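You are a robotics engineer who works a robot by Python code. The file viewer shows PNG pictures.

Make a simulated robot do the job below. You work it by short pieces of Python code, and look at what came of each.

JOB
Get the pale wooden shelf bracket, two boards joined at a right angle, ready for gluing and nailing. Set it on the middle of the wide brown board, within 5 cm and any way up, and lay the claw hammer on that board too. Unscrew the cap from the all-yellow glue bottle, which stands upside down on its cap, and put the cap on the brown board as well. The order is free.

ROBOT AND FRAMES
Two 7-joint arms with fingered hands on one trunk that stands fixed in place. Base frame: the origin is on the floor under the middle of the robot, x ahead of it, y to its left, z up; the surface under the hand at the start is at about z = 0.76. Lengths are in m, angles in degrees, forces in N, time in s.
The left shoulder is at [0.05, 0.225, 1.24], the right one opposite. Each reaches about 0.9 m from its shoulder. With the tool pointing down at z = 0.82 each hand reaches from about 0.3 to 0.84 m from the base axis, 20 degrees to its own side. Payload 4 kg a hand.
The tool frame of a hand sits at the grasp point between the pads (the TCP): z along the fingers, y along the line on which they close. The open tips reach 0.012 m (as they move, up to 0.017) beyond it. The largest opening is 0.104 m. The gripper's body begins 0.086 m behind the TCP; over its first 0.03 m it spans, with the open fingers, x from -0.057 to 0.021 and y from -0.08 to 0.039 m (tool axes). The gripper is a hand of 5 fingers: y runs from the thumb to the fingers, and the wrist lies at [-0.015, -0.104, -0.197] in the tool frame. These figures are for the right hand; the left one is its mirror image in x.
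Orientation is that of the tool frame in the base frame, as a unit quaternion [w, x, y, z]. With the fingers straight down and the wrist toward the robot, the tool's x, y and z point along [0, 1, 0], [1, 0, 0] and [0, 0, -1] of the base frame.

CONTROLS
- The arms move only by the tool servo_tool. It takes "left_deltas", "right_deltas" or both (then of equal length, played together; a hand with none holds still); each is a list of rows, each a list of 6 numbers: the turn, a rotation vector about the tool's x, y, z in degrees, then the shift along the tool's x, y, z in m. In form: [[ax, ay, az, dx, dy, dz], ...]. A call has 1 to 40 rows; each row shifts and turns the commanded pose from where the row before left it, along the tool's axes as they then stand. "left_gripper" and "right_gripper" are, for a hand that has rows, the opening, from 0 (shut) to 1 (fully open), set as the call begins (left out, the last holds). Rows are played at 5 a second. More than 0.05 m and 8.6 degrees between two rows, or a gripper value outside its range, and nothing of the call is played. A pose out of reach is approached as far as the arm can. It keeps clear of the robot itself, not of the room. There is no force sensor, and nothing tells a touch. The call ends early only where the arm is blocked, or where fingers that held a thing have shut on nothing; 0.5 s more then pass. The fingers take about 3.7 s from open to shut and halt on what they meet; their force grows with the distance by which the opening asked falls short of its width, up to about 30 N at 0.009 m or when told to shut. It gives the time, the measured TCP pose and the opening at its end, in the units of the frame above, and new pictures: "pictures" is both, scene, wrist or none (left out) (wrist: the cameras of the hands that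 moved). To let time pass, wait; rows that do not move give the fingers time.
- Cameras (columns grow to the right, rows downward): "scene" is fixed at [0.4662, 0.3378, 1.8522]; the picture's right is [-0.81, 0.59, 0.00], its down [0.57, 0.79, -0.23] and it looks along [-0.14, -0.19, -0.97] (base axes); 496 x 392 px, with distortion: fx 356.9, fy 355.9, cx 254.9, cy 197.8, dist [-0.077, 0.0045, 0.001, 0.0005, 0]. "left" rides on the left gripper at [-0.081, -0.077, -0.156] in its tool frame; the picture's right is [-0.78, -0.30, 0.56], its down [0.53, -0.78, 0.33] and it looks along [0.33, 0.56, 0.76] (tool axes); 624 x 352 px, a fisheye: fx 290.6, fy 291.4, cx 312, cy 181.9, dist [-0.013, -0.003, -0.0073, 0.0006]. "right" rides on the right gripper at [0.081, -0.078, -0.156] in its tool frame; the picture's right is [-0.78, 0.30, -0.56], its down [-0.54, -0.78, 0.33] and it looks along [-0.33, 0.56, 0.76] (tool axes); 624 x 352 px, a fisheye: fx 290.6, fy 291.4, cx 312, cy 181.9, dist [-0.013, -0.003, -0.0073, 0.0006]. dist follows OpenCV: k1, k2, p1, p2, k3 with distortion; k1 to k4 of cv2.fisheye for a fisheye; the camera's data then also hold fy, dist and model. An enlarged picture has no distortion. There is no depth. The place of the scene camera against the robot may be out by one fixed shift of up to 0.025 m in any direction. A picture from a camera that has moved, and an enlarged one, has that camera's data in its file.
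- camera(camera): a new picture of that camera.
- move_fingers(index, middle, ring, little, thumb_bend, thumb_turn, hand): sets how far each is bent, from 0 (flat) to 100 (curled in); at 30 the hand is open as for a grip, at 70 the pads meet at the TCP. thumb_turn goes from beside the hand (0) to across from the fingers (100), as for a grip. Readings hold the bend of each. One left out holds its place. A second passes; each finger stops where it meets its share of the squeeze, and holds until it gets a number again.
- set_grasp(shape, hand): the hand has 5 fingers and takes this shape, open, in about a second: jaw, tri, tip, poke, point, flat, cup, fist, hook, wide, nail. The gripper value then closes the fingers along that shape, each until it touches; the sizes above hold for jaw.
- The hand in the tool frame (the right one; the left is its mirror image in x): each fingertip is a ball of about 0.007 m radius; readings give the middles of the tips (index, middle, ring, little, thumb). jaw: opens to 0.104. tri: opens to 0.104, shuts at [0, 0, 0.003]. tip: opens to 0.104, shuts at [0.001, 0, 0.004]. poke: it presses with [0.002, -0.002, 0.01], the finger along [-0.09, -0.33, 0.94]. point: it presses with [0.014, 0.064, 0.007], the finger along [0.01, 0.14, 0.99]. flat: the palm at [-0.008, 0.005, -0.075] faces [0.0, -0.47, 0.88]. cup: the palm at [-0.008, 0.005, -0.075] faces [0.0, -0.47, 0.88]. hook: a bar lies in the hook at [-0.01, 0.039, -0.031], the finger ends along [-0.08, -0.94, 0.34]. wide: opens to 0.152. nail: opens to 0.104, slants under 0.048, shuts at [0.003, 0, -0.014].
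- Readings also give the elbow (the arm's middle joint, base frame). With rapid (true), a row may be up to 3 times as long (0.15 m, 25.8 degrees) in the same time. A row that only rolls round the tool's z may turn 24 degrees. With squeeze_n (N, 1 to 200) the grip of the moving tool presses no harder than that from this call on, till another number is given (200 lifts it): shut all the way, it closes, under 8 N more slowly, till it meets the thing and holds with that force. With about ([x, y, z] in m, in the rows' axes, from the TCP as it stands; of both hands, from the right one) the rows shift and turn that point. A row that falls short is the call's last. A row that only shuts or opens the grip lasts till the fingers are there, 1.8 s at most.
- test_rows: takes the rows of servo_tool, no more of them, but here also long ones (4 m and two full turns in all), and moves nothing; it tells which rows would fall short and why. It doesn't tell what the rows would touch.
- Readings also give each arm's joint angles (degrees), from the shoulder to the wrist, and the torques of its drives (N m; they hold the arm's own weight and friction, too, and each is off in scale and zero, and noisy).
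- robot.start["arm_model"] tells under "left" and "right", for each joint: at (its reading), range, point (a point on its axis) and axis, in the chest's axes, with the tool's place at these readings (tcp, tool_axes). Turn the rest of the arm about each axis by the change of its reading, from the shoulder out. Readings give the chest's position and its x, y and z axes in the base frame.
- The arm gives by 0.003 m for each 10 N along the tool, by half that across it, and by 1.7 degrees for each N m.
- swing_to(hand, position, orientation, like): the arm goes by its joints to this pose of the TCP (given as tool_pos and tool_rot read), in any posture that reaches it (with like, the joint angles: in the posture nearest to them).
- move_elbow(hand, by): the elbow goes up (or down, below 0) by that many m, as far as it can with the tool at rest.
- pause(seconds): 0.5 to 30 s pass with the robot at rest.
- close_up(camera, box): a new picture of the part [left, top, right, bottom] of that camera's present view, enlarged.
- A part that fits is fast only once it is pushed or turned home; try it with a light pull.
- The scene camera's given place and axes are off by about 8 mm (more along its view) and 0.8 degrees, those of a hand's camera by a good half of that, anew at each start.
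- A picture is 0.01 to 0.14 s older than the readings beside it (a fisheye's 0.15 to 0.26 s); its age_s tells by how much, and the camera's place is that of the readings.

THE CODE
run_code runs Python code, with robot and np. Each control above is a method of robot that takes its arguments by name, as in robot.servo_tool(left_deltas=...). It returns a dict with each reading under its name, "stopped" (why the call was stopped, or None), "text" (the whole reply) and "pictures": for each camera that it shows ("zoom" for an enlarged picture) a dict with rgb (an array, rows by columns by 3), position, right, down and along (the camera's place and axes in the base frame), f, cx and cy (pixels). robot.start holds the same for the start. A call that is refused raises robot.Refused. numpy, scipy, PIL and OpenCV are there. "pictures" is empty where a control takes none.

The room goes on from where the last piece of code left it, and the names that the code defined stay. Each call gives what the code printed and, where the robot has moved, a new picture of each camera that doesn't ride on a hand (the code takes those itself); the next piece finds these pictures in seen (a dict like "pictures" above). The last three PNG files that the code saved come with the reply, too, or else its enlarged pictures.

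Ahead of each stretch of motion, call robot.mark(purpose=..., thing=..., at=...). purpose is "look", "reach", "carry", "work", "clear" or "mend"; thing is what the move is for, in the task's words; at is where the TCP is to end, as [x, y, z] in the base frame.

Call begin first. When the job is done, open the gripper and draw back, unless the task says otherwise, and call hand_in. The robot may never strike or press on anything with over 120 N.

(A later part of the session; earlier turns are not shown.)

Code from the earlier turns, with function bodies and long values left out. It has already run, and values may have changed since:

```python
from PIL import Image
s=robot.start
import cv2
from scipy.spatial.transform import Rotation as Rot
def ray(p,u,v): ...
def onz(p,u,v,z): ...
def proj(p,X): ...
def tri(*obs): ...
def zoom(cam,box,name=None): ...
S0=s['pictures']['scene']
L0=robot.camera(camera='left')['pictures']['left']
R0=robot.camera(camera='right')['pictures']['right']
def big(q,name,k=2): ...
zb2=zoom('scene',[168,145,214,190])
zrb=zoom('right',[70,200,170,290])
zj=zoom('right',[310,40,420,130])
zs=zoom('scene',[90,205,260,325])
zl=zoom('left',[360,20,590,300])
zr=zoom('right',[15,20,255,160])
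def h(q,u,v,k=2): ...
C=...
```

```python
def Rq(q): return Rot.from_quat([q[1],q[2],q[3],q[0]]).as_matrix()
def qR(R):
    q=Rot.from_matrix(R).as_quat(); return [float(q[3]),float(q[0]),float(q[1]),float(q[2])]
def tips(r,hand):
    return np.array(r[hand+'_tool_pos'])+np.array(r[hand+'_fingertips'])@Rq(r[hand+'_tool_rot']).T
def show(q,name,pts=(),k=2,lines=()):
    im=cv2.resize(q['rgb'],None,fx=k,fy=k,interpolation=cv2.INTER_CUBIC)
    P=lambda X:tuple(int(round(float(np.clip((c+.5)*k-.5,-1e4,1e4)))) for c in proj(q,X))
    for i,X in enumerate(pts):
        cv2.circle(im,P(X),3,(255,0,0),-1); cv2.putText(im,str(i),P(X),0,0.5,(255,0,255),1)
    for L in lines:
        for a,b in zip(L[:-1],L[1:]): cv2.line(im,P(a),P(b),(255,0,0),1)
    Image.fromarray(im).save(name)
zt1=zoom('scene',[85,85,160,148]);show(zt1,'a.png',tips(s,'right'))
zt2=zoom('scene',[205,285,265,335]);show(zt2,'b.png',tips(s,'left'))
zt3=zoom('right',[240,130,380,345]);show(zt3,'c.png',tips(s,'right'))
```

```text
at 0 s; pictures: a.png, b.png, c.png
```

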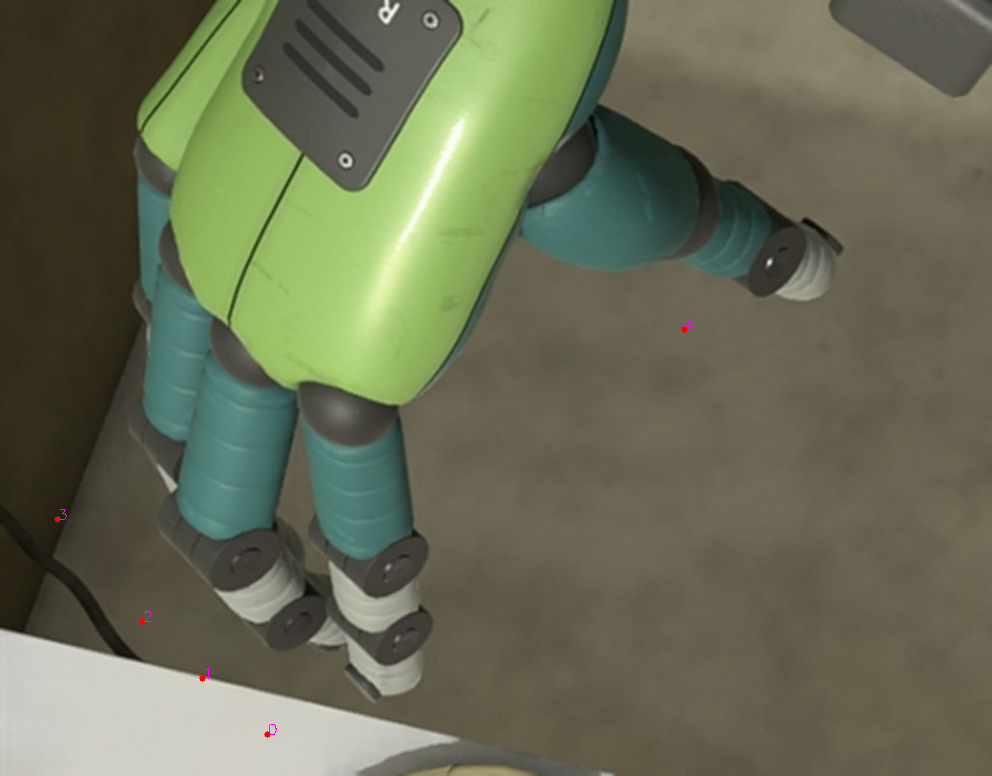

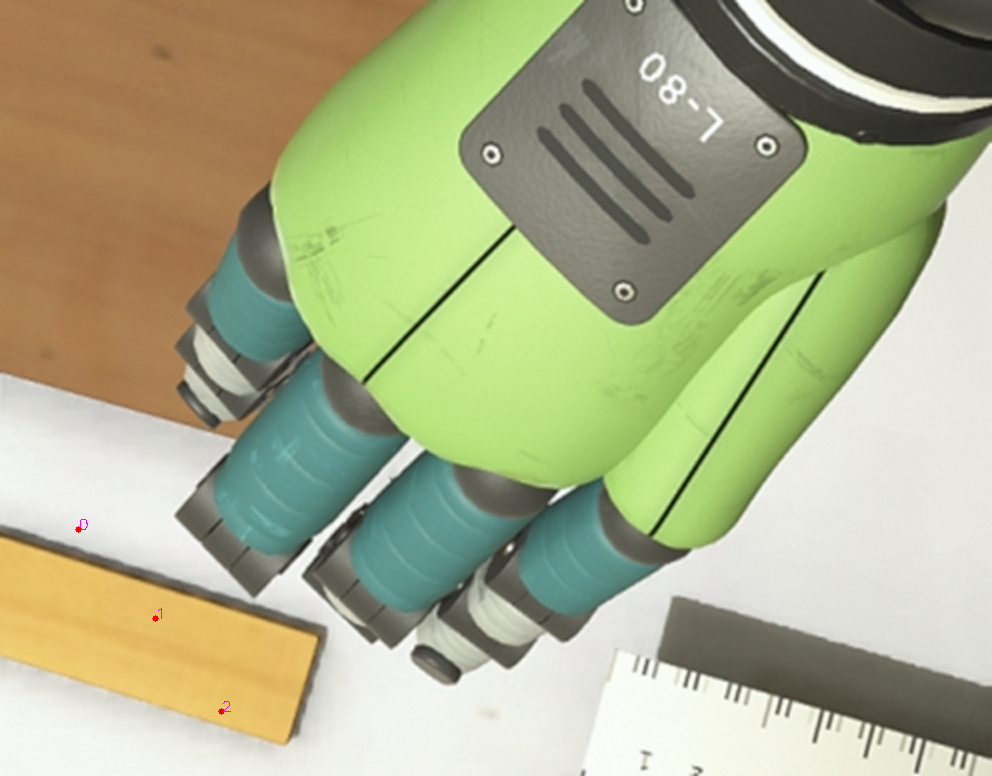

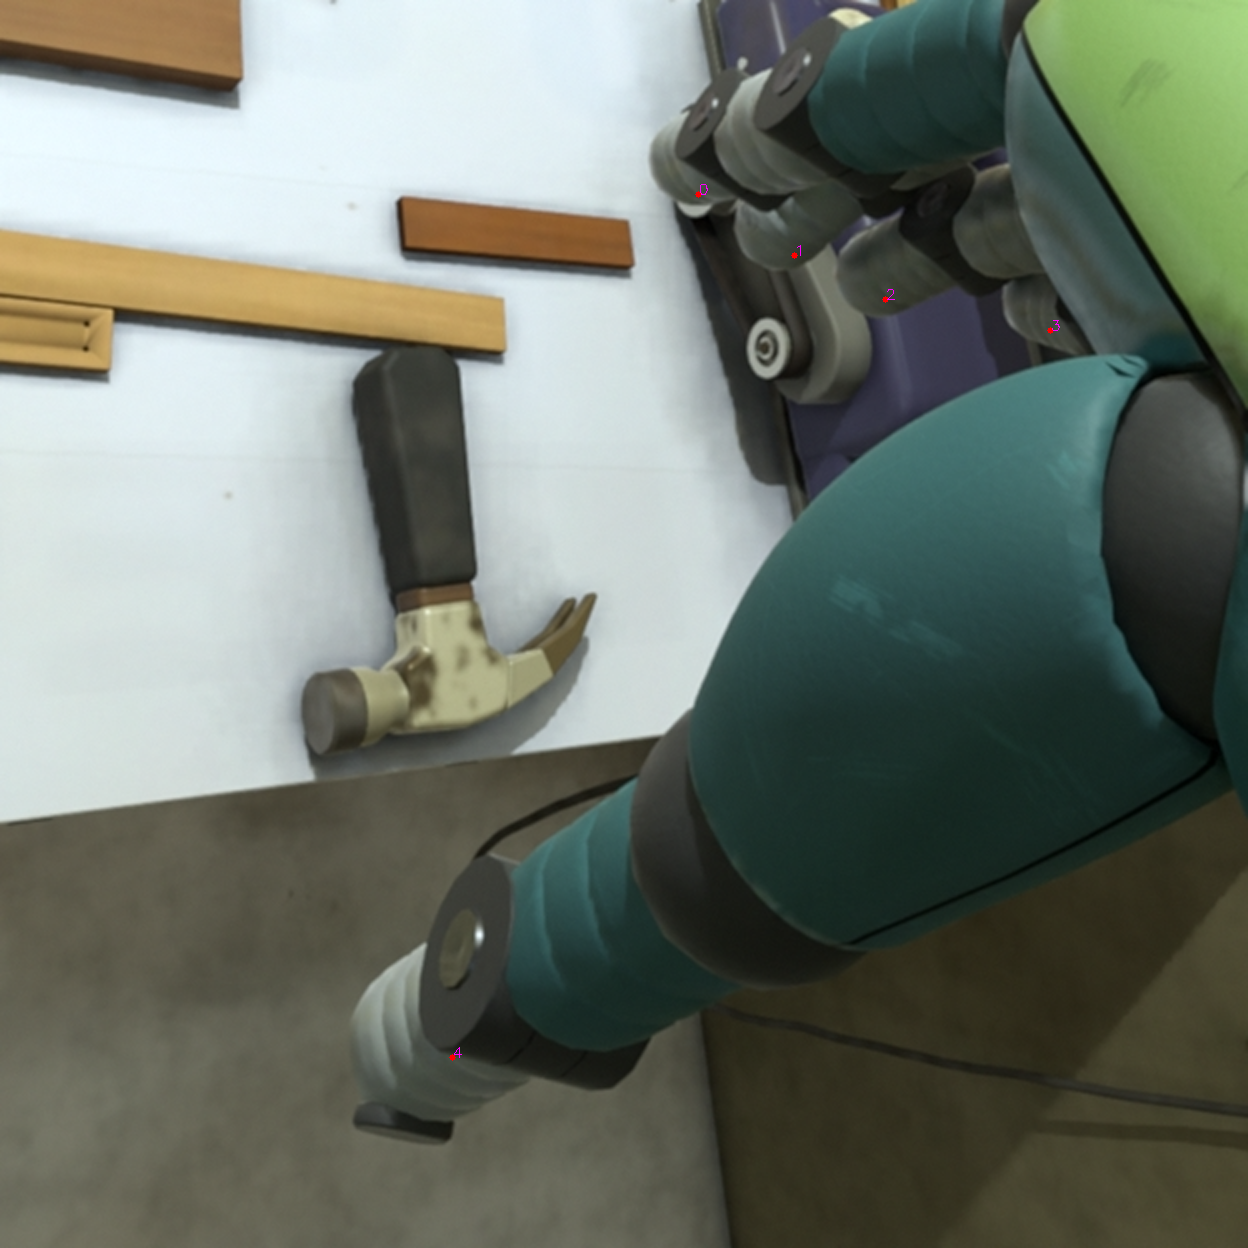

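```python
zt4=zoom('left',[244,130,384,345]);show(zt4,'c.png',tips(s,'left'))
print(zt3['f'],zt1['f'])
def projN(p,X):
    X=np.asarray(X,float)-np.array(p['position'])
    c=X@np.array([p['right'],p['down'],p['along']]).T
    f=p['f']; fy=p.get('fy',f); m=p.get('model')
    if m=='fisheye':
        r=np.hypot(c[...,0],c[...,1])+1e-12; th=np.arctan2(r,c[...,2]); k=p['dist']
        td=th*(1+k[0]*th**2+k[1]*th**4+k[2]*th**6+k[3]*th**8)
        x,y=c[...,0]/r*td,c[...,1]/r*td
    else:
        zc=np.maximum(c[...,2],1e-3);x,y=c[...,0]/zc,c[...,1]/zc
        if p.get('dist') is not None:
            k1,k2,p1,p2,k3=p['dist'];r2=x*x+y*y;g=1+k1*r2+k2*r2**2+k3*r2**3
            x,y=x*g+2*p1*x*y+p2*(r2+2*x*x),y*g+p1*(r2+2*y*y)+2*p2*x*y
    return np.stack([x*f+p['cx'],y*fy+p['cy']],-1)
def ortho(p,c,z,half=0.05,res=0.0005):
    n=int(round(2*half/res)); g=(np.arange(n)-(n-1)/2)*res
    U,V=np.meshgrid(g,g)   # picture: up=+x, left=+y
    X=np.stack([c[0]-V,c[1]-U,np.full_like(U,z)],-1)
    uv=projN(p,X).astype(np.float32)
    return cv2.remap(p['rgb'],uv[...,0],uv[...,1],cv2.INTER_CUBIC)
def zoom_at(cam,P,X,w):
    u,v=projN(P,np.array(X,float)); H,W=P['rgb'].shape[:2]
    b=[max(0,u-w),max(0,v-w),min(W,u+w),min(H,v+w)]
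    return zoom(cam,[int(round(t)) for t in b])
F={'A':[0.477,0.245,0.78],'B':[0.73,-0.0625,0.778],'C':[0.8815,0.058,0.777],'plier':[0.849,0.23,0.777],'lath':[0.884,0.091,0.775],'lath2':[0.6446,0.384,0.78]}
for nm,uv in {'strip':(281,219),'strip2':(196,207),'small':(104,228),'red':(106,197),'brn':(90,246),'sand':(267,218),'stripR':(101,183)}.items():
    X=onz(S0,*uv,0.775)+[0.034,0.003,0]; F[nm]=X; print(nm,X,projN(L0,X),projN(R0,X))
```

```text
750.9 2096.8
strip [0.3251 0.2355 0.775 ] [513.2464 388.2518] [-21.7226 190.1558]
strip2 [0.5149 0.0512 0.775 ] [593.3731 202.4824] [107.484  184.3466]
small [ 0.7836 -0.0616  0.775 ] [551.6584  41.397 ] [252.2548 127.201 ]
red [ 0.7282 -0.1432  0.775 ] [595.7156  49.1002] [268.6435 173.9118]
brn [ 0.8481 -0.0392  0.775 ] [523.0526  24.3427] [261.4466 102.6137]
sand [0.3579 0.2078 0.775 ] [529.5721 360.0671] [ -5.7076 187.4868]
stripR [ 0.7182 -0.1927  0.775 ] [611.6047  46.2447] [285.7106 194.9749]
at 0 s; pictures: c.png
```

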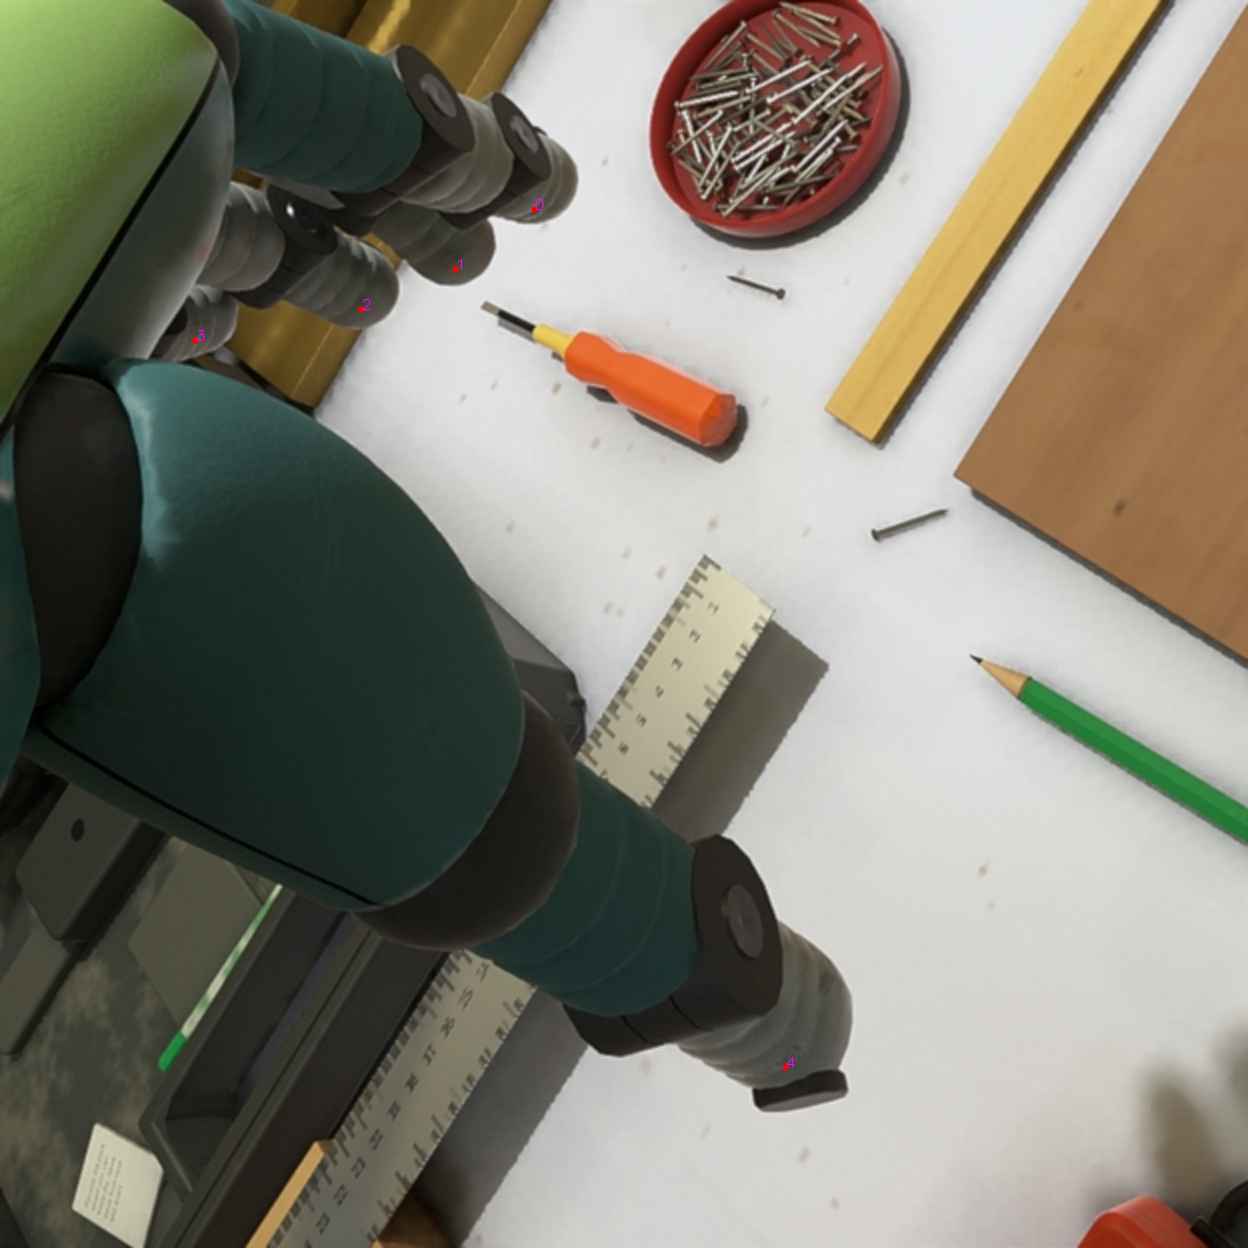

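```python
def gray(a): return cv2.cvtColor(a,cv2.COLOR_RGB2GRAY).astype(np.float32)
def rewarp(P,q):
    H,W=q['rgb'].shape[:2];U,V=np.meshgrid(np.arange(W),np.arange(H))
    d=((U-q['cx'])/q['f'])[...,None]*q['right']+((V-q['cy'])/q['f'])[...,None]*q['down']+q['along']
    uv=projN(P,P['position']+d).astype(np.float32)
    return cv2.remap(P['rgb'],uv[...,0],uv[...,1],cv2.INTER_CUBIC)
def match(a,b,m):
    # shift of b's content relative to a
    t=a[m:-m,m:-m]; r=cv2.matchTemplate(b,t,cv2.TM_CCOEFF_NORMED)
    _,mx,_,(x,y)=cv2.minMaxLoc(r)
    dx=dy=0
    if 0<x<r.shape[1]-1 and 0<y<r.shape[0]-1:
        dx=.5*(r[y,x-1]-r[y,x+1])/(r[y,x-1]-2*r[y,x]+r[y,x+1]);dy=.5*(r[y-1,x]-r[y+1,x])/(r[y-1,x]-2*r[y,x]+r[y+1,x])
    return x+dx-m,y+dy-m,mx
for P,q in((L0,zt4),(R0,zt3),(S0,zs),(S0,zt1)):
    print(match(gray(q['rgb']),gray(rewarp(P,q)),40))
G={'A':[0.477,0.245],'B':[0.73,-0.0625],'C':[0.8815,0.058],'D':[0.622,0.36],'plier':[0.865,0.2],'lath2':[0.6446,0.384],'strip2':[0.505,0.08],'small':[0.78,-0.07],'red':[0.728,-0.16],'brn':[0.848,-0.04],'paper':[0.97,0.085],'stripR':[0.71,-0.2],'ham':[0.59,-0.26],'sd':[0.69,0.49]}
ZZ={}
rows=[]
for nm,c in G.items():
    X=np.array([c[0],c[1],0.78]);row=[]
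    for cam,P in(('scene',S0),('left',L0),('right',R0)):
        Xc=X-[0.034,0.003,0] if cam=='scene' else X
        u,v=projN(P,Xc);H,W=P['rgb'].shape[:2]
        try:
            q=zoom_at(cam,P,Xc,32 if cam=='scene' else 45);ZZ[nm,cam]=q
            row.append(ortho(q,Xc,0.78,0.06,0.0006))
        except Exception as e:
            print(nm,cam,str(e)[:80]);row.append(np.zeros((200,200,3),np.uint8))
    rows.append(np.vstack(row))
Image.fromarray(np.vstack([np.hstack(rows[:7]),np.hstack(rows[7:])])).save('a.png')
```

```text
(np.float32(-1.5481758), np.float32(-1.7962723), 0.9846463203430176)
(np.float32(-1.0255928), np.float32(-1.8268776), 0.9888010621070862)
(np.float32(-0.8900223), np.float32(-0.29051208), 0.9619117975234985)
(np.float32(-2.427105), np.float32(-2.199318), 0.9657999277114868)
at 0 s; pictures: a.png
```

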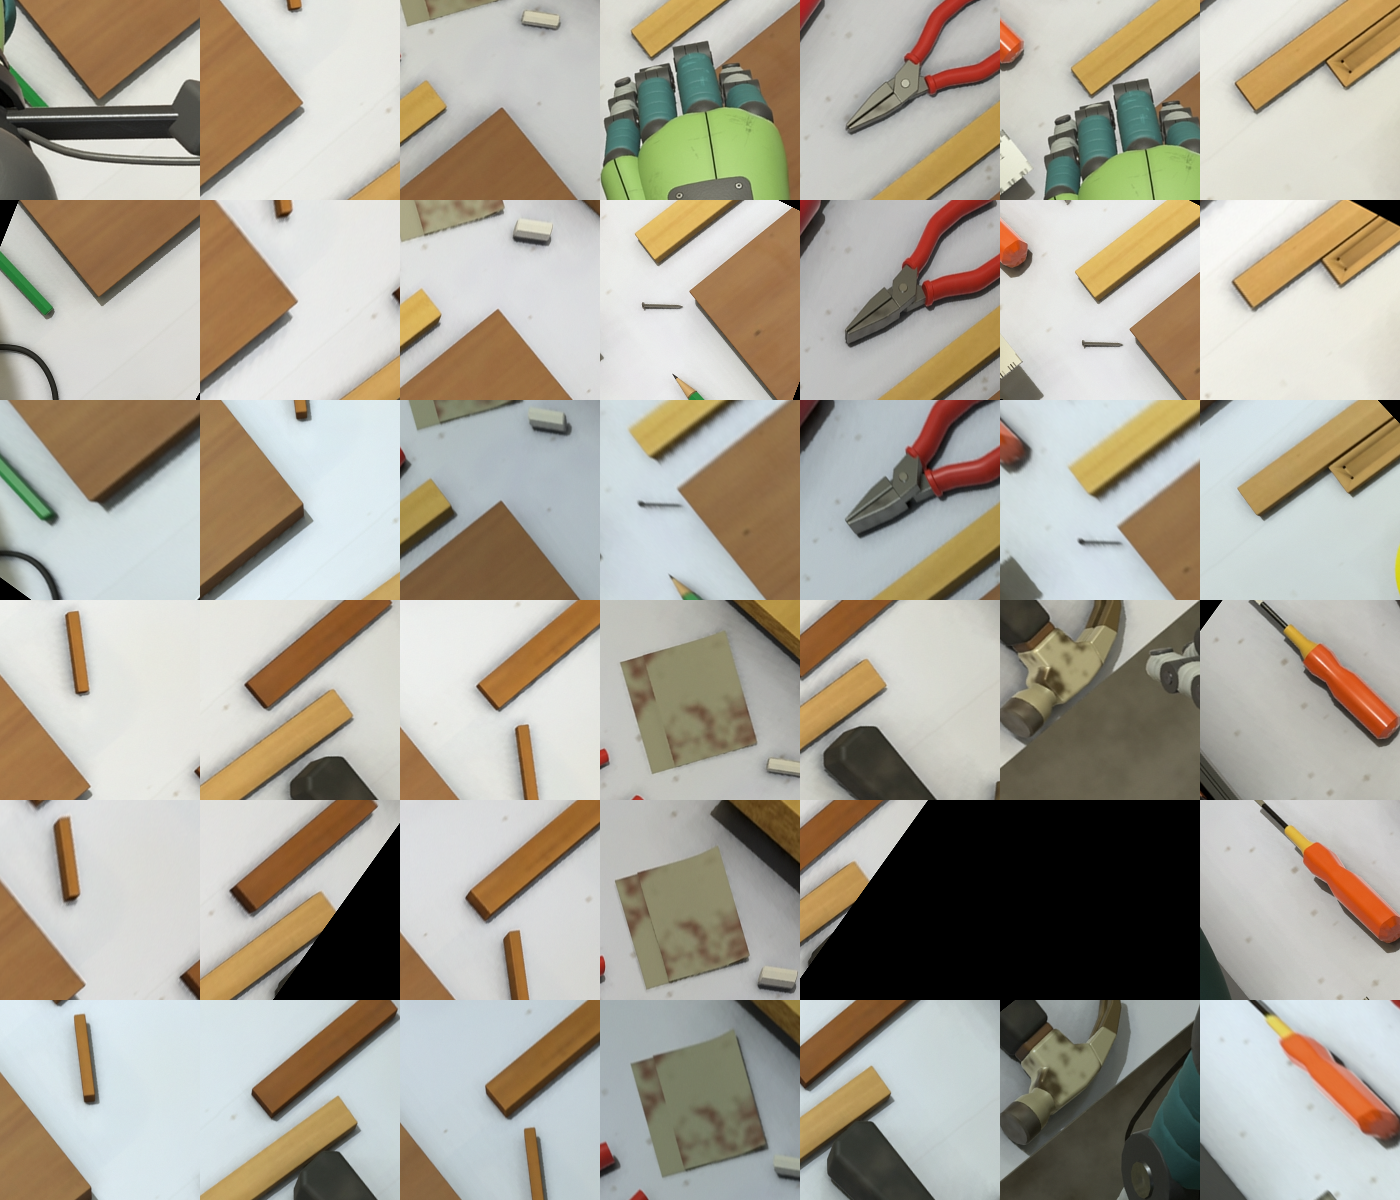

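```python
from scipy.optimize import least_squares
names=list(G)
OBS=[]  # (feature, cam, picture, direction in camera axes, sigma rad)
def axes(p): 
    M=np.array([p['right'],p['down'],p['along']],float).T
    return Rot.from_matrix(M).as_matrix()
def addobs(f,cam,p,d,sig=0.0015): OBS.append((f,cam,np.array(p['position'],float),axes(p),axes(p).T@d/np.linalg.norm(d),sig))
def mos(f,u,v):
    col=int(u//200);row=int(v//200);nm=names[col+7*(row//3)];cam=('scene','left','right')[row%3]
    c=np.array(G[nm])-([0.034,0.003] if cam=='scene' else 0)
    X=np.array([c[0]-(v%200-99.5)*0.0006,c[1]-(u%200-99.5)*0.0006,0.78]);p=ZZ[nm,cam]
    addobs(f,cam,p,X-p['position'],0.0008 if cam=='scene' else 0.0015)
M={'A':[(99,98),(102,297),(91,499)],'B':[(302,103),(297,301),(303,504)],'C':[(503,108),(498,310),(501,501)],'D':[(690,292),(678,489)],
'nail':[(643,306),(640,504)],'piv':[(906,82),(903,286),(906,477)],'lath2':[(1071,68),(1076,272),(1070,467)],'dot':[(1343,62),(1340,260),(1345,466)],
's2':[(1235,84),(1232,283),(1238,488)],'red':[(251,681),(239,883),(255,1087)],'sR':[(334,690),(321,892),(338,1097)],'brn':[(482,683),(474,890),(490,1086)],
'p1':[(621,662),(615,880),(632,1063)],'p2':[(653,773),(647,989),(664,1177)],'speck':[(1365,776),(1363,979),(1363,1171)]}
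for f,l in M.items():
    for uv in l: mos(f,*uv)
def h(q,u,v,k=2): return (q,(u+.5)/k,(v+.5)/k)
def pobs(f,cam,q,u,v,k=2,sig=0.0015): addobs(f,cam,q,ray(*h(q,u,v,k))[1],sig)
TN=np.array([[0.006,0.059,0.003],[-0.011,0.059,0.004],[-0.028,0.06,0],[-0.043,0.057,-0.019],[0,-0.06,0.002]])
KNOWN={}
for hand,sg in(('right',1),('left',-1)):
    for i in range(5): KNOWN[hand+str(i)]=np.array(s[hand+'_tool_pos'])+Rq(s[hand+'_tool_rot'])@(TN[i]*[sg,1,1])
pobs('right4','scene',zt1,803,268,sig=0.002);pobs('right0','scene',zt1,391,665,sig=0.002)
pobs('left0','scene',zt2,217,386,sig=0.003);pobs('left3','scene',zt2,452,640,sig=0.003)
for i,uv in enumerate([(688,165),(775,232),(877,275),(1043,305),(420,1040)]): pobs('right%d'%i,'right',zt3,*uv,sig=0.015)
for i,uv in enumerate([(537,183),(455,245),(358,288),(197,317),(785,1025)]): pobs('left%d'%i,'left',zt4,*uv,sig=0.015)
SAMEZ=[['A','B','C','D'],['s2','sR'],['p1','p2','speck']]
CAL={c:np.zeros(6) for c in('scene','left','right')};PT={}
def bundle(verbose=True):
    fs=sorted({o[0] for o in OBS}-set(KNOWN));cams=list(CAL)
    def init(f):
        A=np.zeros((3,3));b=np.zeros(3)
        for o in OBS:
            if o[0]==f: d=o[3]@o[4];Mx=np.eye(3)-np.outer(d,d);A+=Mx;b+=Mx@o[2]
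        A[2,2]+=1e-3;b[2]+=1e-3*0.78
        return np.linalg.solve(A,b)
    x0=np.concatenate([CAL[c] for c in cams]+[PT.get(f,init(f)) for f in fs])
    def res(x):
        cal={c:x[6*i:6*i+6] for i,c in enumerate(cams)};Rm={c:Rot.from_rotvec(cal[c][3:]).as_matrix() for c in cams}
        P={f:x[18+3*i:21+3*i] for i,f in enumerate(fs)};P.update(KNOWN);r=[]
        for f,c,o,A,d,sg in OBS:
            v=P[f]-(o+A@cal[c][:3]);v=v/np.linalg.norm(v)
            r+=list((v-A@Rm[c]@d)/sg)
        r+=list(cal['scene'][:3]/0.017)+list(cal['scene'][3:]/np.radians(0.6))
        for c in('left','right'): r+=list(cal[c][:3]/0.0035)+list(cal[c][3:]/np.radians(0.35))
        for g in SAMEZ:
            z=np.array([P[f][2] for f in g if f in P]);r+=list((z-z.mean())/0.0005)
        return np.array(r)
    so=least_squares(res,x0,loss='soft_l1',f_scale=2.5,x_scale=0.01);x=so.x
    sd=np.sqrt(np.diag(np.linalg.inv(so.jac.T@so.jac)))
    for i,c in enumerate(cams): CAL[c]=x[6*i:6*i+6];print(c,CAL[c][:3],np.degrees(CAL[c][3:]),'sd',sd[6*i:6*i+3],np.degrees(sd[6*i+3:6*i+6]))
    for i,f in enumerate(fs):
        PT[f]=x[18+3*i:21+3*i]
        if verbose: print(f,PT[f],sd[18+3*i:21+3*i])
    r=so.fun[:3*len(OBS)].reshape(-1,3);print('rms',np.sqrt((r**2).sum(1).mean()/2),[(o[0],o[1],round(np.linalg.norm(e),1)) for o,e in zip(OBS,r) if np.linalg.norm(e)>2])
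bundle()
def fix(p,cam):
    q=dict(p);A=axes(p);q['position']=np.array(p['position'])+A@CAL[cam][:3];B=A@Rot.from_rotvec(CAL[cam][3:]).as_matrix()
    q['right'],q['down'],q['along']=B.T;return q
```

```text
scene [-0.0168  0.0093 -0.0136] [-0.5017 -0.3012  0.1391] sd [0.0048 0.0059 0.0033] [0.3491 0.2912 0.1642]
left [-0.0007  0.0057 -0.0029] [ 0.5433  0.213  -0.0054] sd [0.0014 0.0014 0.0021] [0.2219 0.2187 0.1504]
right [0.0011 0.0022 0.0015] [-0.1741  0.1772 -0.4843] sd [0.0014 0.0015 0.0019] [0.2054 0.1857 0.1584]
A [0.4749 0.2439 0.7756] [0.0016 0.0014 0.0037]
B [ 0.7283 -0.0695  0.7755] [0.0025 0.0016 0.0037]
C [0.8795 0.0521 0.7756] [0.0034 0.0015 0.0037]
D [0.6255 0.3662 0.7756] [0.0021 0.0021 0.0037]
brn [ 0.8633 -0.038   0.7685] [0.0035 0.0017 0.004 ]
dot [0.5253 0.0492 0.7692] [0.0017 0.0012 0.0037]
lath2 [0.6649 0.4027 0.7672] [0.0024 0.0023 0.0043]
nail [0.62   0.3978 0.7671] [0.0024 0.0026 0.0048]
p1 [1.0034 0.1265 0.7648] [0.0044 0.0017 0.0042]
p2 [0.9343 0.1069 0.7648] [0.0039 0.0016 0.0041]
piv [0.8805 0.1937 0.7717] [0.0035 0.0016 0.0042]
red [ 0.7412 -0.1397  0.7692] [0.0028 0.002  0.004 ]
s2 [0.5117 0.1153 0.7677] [0.0016 0.0012 0.0037]
sR [ 0.736  -0.1912  0.768 ] [0.0028 0.0022 0.0037]
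speck [0.6463 0.4567 0.7651] [0.0023 0.0027 0.0042]
rms 0.4985362644966815 [('speck', 'scene', np.float64(2.6)), ('speck', 'left', np.float64(2.3))]
at 0 s; pictures: none, as the robot has not moved
```

```python
def Z(cam,box,name=None,**kw):
    q=fix(zoom(cam,box),cam)
    if name: show(q,name,**kw)
    return q
zk2=Z('scene',[315,270,405,335],'a.png')
zk3=Z('left',[300,270,470,352],'b.png')
zk4=Z('left',[560,200,624,300])
print(zk3['f'],zk3['cx'],zk3['cy'])
print(tri(h(fix(zb2,'scene'),423,243),h(fix(zrb,'right'),722,520)))
```

```text
822.2 38.6 -130.9
(array([ 0.4515, -0.0429,  0.9153]), [0.0018, 0.0018])
at 0 s; pictures: a.png, b.png
```

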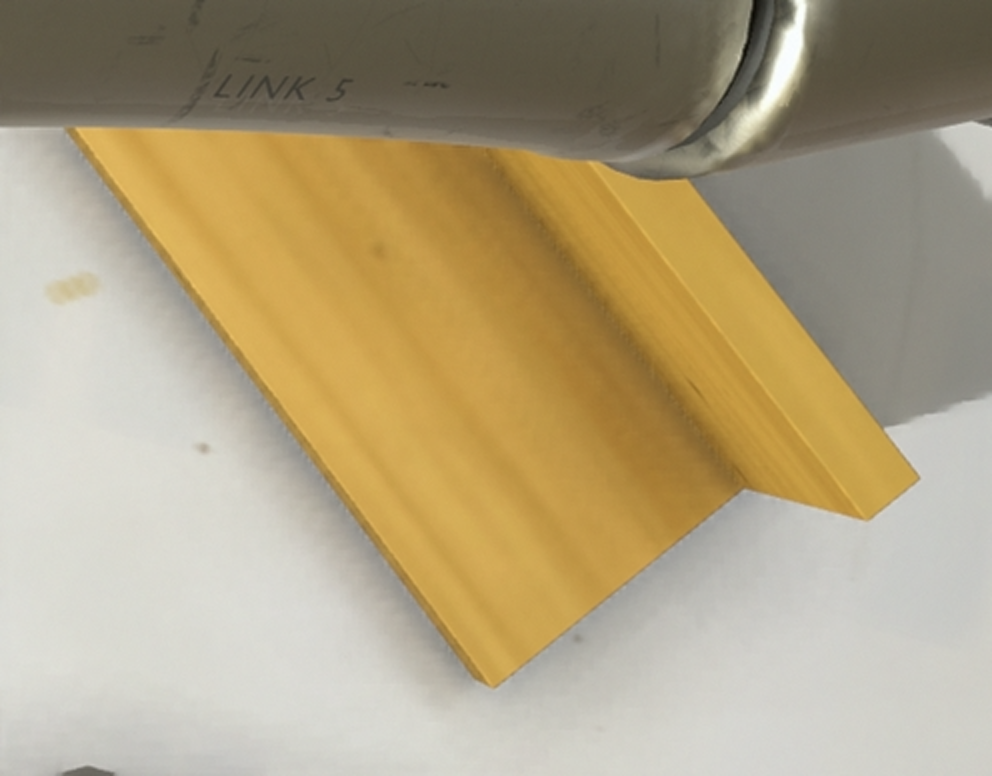

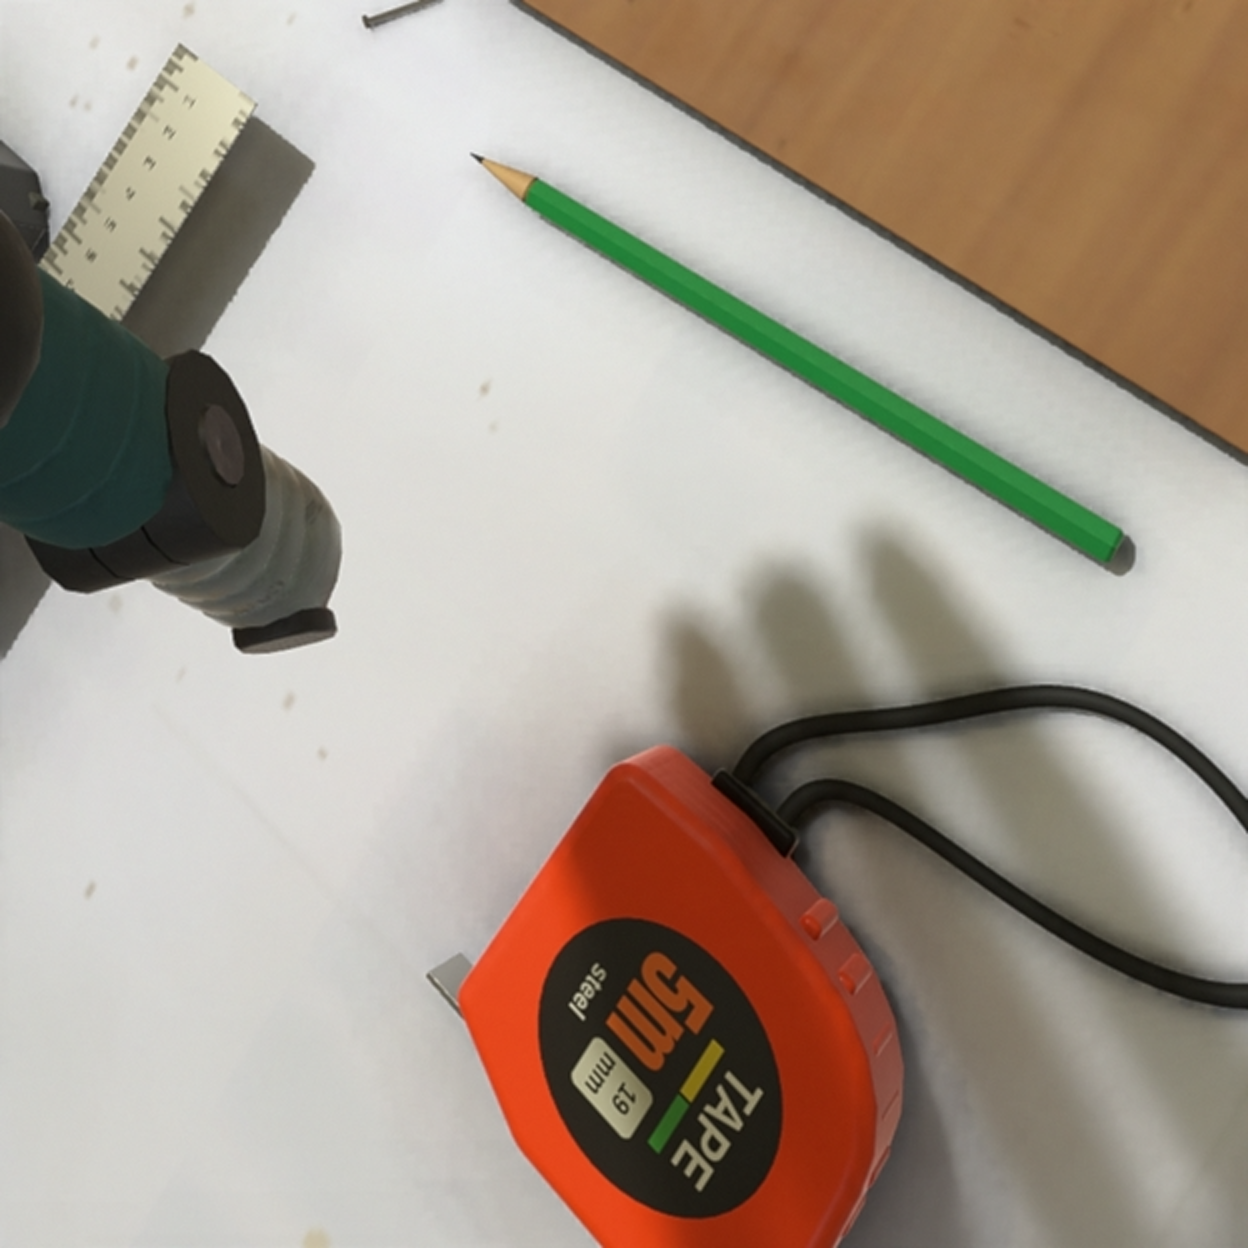

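```python
ZT=0.763
def brk(x):
    x0,y0,a,L,W,H,t=x;u=np.array([np.cos(a),np.sin(a),0]);v=np.array([-np.sin(a),np.cos(a),0])
    return lambda w,l,z:np.array([x0,y0,ZT])+u*w+v*l+np.array([0,0,z])
def rb(x):
    x0,y0,a,L,W,H,t=x;P=brk(x)
    ob=[(zk2,P(W,L/2,t),(494,688)),(zk2,P(t,L/2,t),(743,488)),(zk2,P(t,L/2,H),(867,520)),(zk2,P(0,L/2,H),(920,478)),
    (zk4,P(W,-L/2,t),(132,587)),(zk4,P(W,-L/2,0),(140,574)),(zk4,P(t,-L/2,t),(192,863)),(zk4,P(t,-L/2,H),(131,1072)),(zk4,P(0,-L/2,H),(146,1169)),(zk4,P(0,-L/2,0),(218,893))]
    return np.concatenate([projN(q,X)*2-.5-uv for q,X,uv in ob])
so=least_squares(rb,[0.2,0.55,0,0.2,0.1,0.1,0.018]);BK=so.x;print(BK,np.degrees(BK[2]),so.fun.round(1))
zh=Z('scene',[95,140,145,190],'a.png');zh2=Z('right',[240,185,315,280],'b.png')
# bottle top circle
zb2f=fix(zb2,'scene');zrbf=fix(zrb,'right')
e1=[(430,77),(248,255),(597,235),(415,408),(300,132),(545,125),(298,365),(550,350)]
e2=[(770,292),(437,545),(1008,470),(680,746),(520,385),(935,340),(500,690),(930,655)]
def rc(x): return [np.linalg.norm(onz(*h(q,*uv),x[2])[:2]-x[:2])-x[3] for q,e in((zb2f,e1),(zrbf,e2)) for uv in e]
so=least_squares(rc,[0.45,-0.04,0.915,0.025]);print(so.x,so.fun)
```

```text
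[0.2288 0.5331 0.0081 0.2057 0.1049 0.1039 0.0171] 0.4669208321354582 [ 2.7  2.2  0.5 -0.8 -1.7  0.5 -3.3 -0.1 -3.4  1.  -1.1 -0.9  1.7 -0.7
 -0.8  1.9  1.8  0.7 -0.5 -0.2]
[ 0.4526 -0.0435  0.9147  0.0287] [-0.0003  0.0005 -0.0006  0.     -0.     -0.0012  0.0005 -0.0004 -0.0003
  0.0006 -0.0007  0.0005  0.0004 -0.0004  0.0008  0.0006]
at 0 s; pictures: a.png, b.png
```

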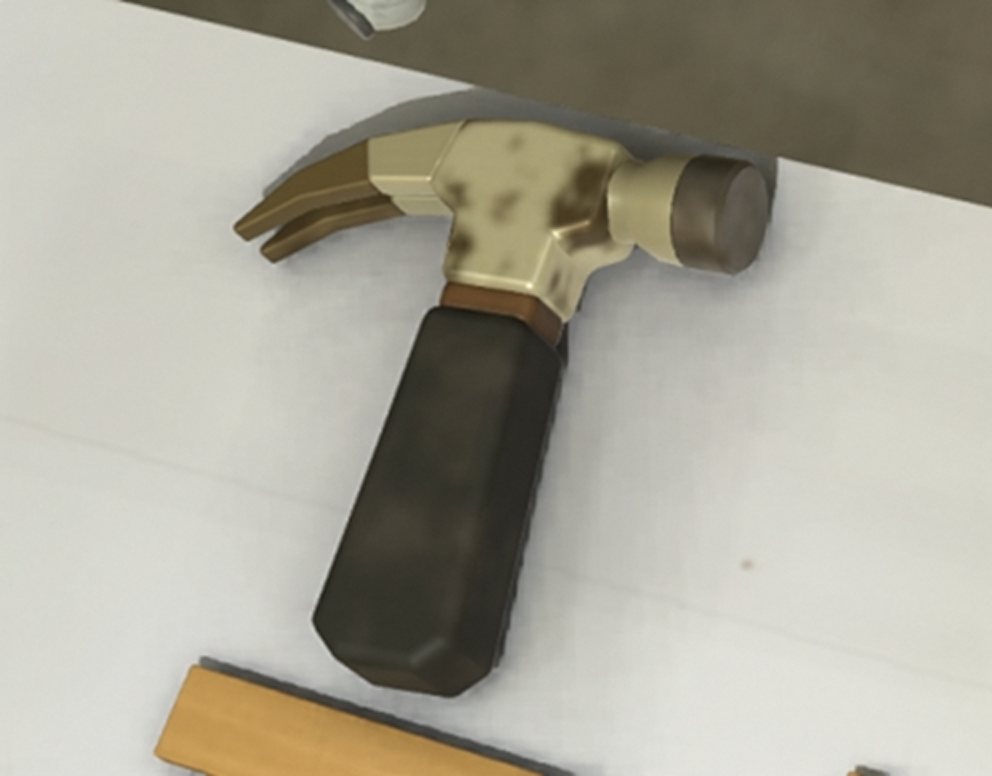

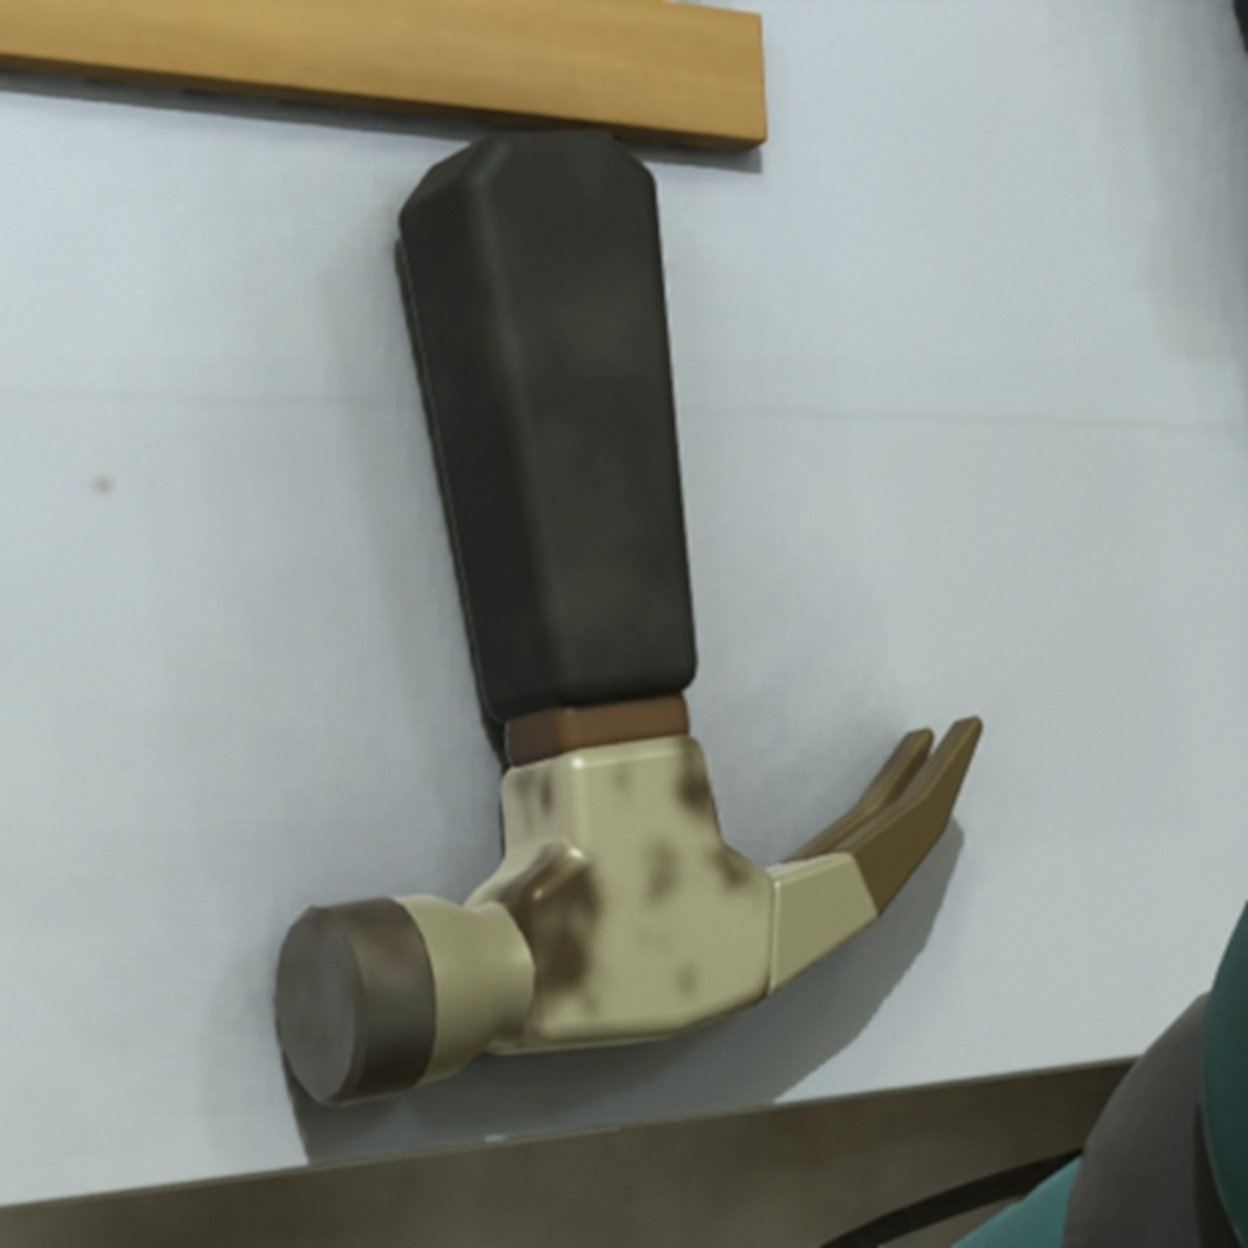

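```python
HP={'speck':[(747,565),(102,485)],'collar1':[(533,289),(577,762)],'collar2':[(447,278),(698,742)],'claw':[(237,229),(978,720)],'claw2':[(262,252),(930,732)],'clawj':[(368,140),(877,915)],'end':[(440,643),(477,180)],'end2':[(316,620),(654,182)],'face':[(745,218),(318,1005)],'lath':[(192,666),(765,140)]}
for k,(a,b) in HP.items(): print(k,tri(h(zh,*a),h(zh2,*b)))
print('edge',onz(*h(zh2,0,1205),ZT),onz(*h(zh2,1135,1057),ZT),onz(*h(zrbf,0,920),ZT),onz(*h(zrbf,1247,757),ZT),onz(*h(zk4,1247,1005),ZT))
S0f=fix(S0,'scene')
def grid(im,c,half,res,step=0.05):
    im=im.copy();n=im.shape[0]
    for x in np.arange(np.ceil((c[0]-half)/step)*step,c[0]+half,step):
        v=int(round((c[0]-x)/res+(n-1)/2));cv2.line(im,(0,v),(n,v),(0,120,255),1);cv2.putText(im,'x%.2f'%x,(2,v-2),0,0.4,(255,0,0),1)
    for y in np.arange(np.ceil((c[1]-half)/step)*step,c[1]+half,step):
        u=int(round((c[1]-y)/res+(n-1)/2));cv2.line(im,(u,0),(u,n),(0,120,255),1);cv2.putText(im,'y%.2f'%y,(u+2,12),0,0.4,(255,0,0),1)
    return im
Image.fromarray(grid(ortho(S0f,[0.55,0.15],0.77,0.6,0.001),[0.55,0.15],0.6,0.001,0.1)).save('a.png')
Image.fromarray(np.hstack([grid(ortho(q,[0.65,-0.2],0.778,0.1,0.0003),[0.65,-0.2],0.1,0.0003,0.02) for q in(zh,zh2)])).save('b.png')
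AM=s['arm_model'];CH=np.array(s['chest position'])
def fk(hand,q,allp=False):
    m=AM[hand];R=np.eye(3);t=np.zeros(3);pts=[]
    for i in range(7):
        a=np.array(m['axis'][i]);a=a/np.linalg.norm(a);p=np.array(m['point'][i]);pts.append(R@p+t+CH)
        Ri=Rot.from_rotvec(a*np.radians(q[i]-m['at'][i])).as_matrix()
        t=t+R@(p-Ri@p);R=R@Ri
    T=R@np.array(m['tcp'])+t+CH;RR=R@np.array(m['tool_axes']).T
    return (T,RR,np.array(pts)) if allp else (T,RR)
def ik(hand,p,R,q0,w=0.002):
    rg=np.array(AM[hand]['range']);q0=np.clip(q0,rg[:,0]+2.1,rg[:,1]-2.1)
    def r(q):
        T,RR=fk(hand,q);return np.concatenate([(T-p)*100,Rot.from_matrix(RR@R.T).as_rotvec()*30,(q-q0)*w])
    so=least_squares(r,q0,bounds=(rg[:,0]+2,rg[:,1]-2));return so.x,float(np.linalg.norm(so.fun[:6]))
print(fk('left',s['left_joint angles'],True))
```

```text
speck (array([ 0.6149, -0.1549,  0.7612]), [0.0, 0.0])
collar1 (array([ 0.6174, -0.2248,  0.7816]), [0.0007, 0.0007])
collar2 (array([ 0.631 , -0.2383,  0.7807]), [0.0008, 0.0008])
claw (array([ 0.6611, -0.2734,  0.7815]), [0.0006, 0.0006])
claw2 (array([ 0.6616, -0.2734,  0.7679]), [0.0006, 0.0006])
clawj (array([ 0.6284, -0.2747,  0.7803]), [0.0005, 0.0005])
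end (array([ 0.6722, -0.1666,  0.7871]), [0.0001, 0.0001])
end2 (array([ 0.691 , -0.1874,  0.7856]), [0.0007, 0.0007])
face (array([ 0.5733, -0.215 ,  0.7746]), [0.0004, 0.0004])
lath (array([ 0.7206, -0.2025,  0.7676]), [0.0004, 0.0004])
edge [ 0.5346 -0.1983  0.763 ] [ 0.645  -0.3308  0.763 ] [0.3635 0.0061 0.763 ] [ 0.4753 -0.1283  0.763 ] [0.2526 0.1415 0.763 ]
(array([0.542 , 0.3378, 1.0227]), array([[-0.1598,  0.9871,  0.0005],
       [ 0.9871,  0.1598,  0.0007],
       [ 0.0007,  0.0006, -1.    ]]), array([[0.0491, 0.1552, 1.2391],
       [0.0491, 0.2252, 1.2391],
       [0.0856, 0.3101, 1.1891],
       [0.1892, 0.5033, 1.078 ],
       [0.2778, 0.4584, 1.1191],
       [0.4364, 0.3358, 1.2199],
       [0.4692, 0.3411, 1.176 ]]))
at 0 s; pictures: a.png, b.png
```

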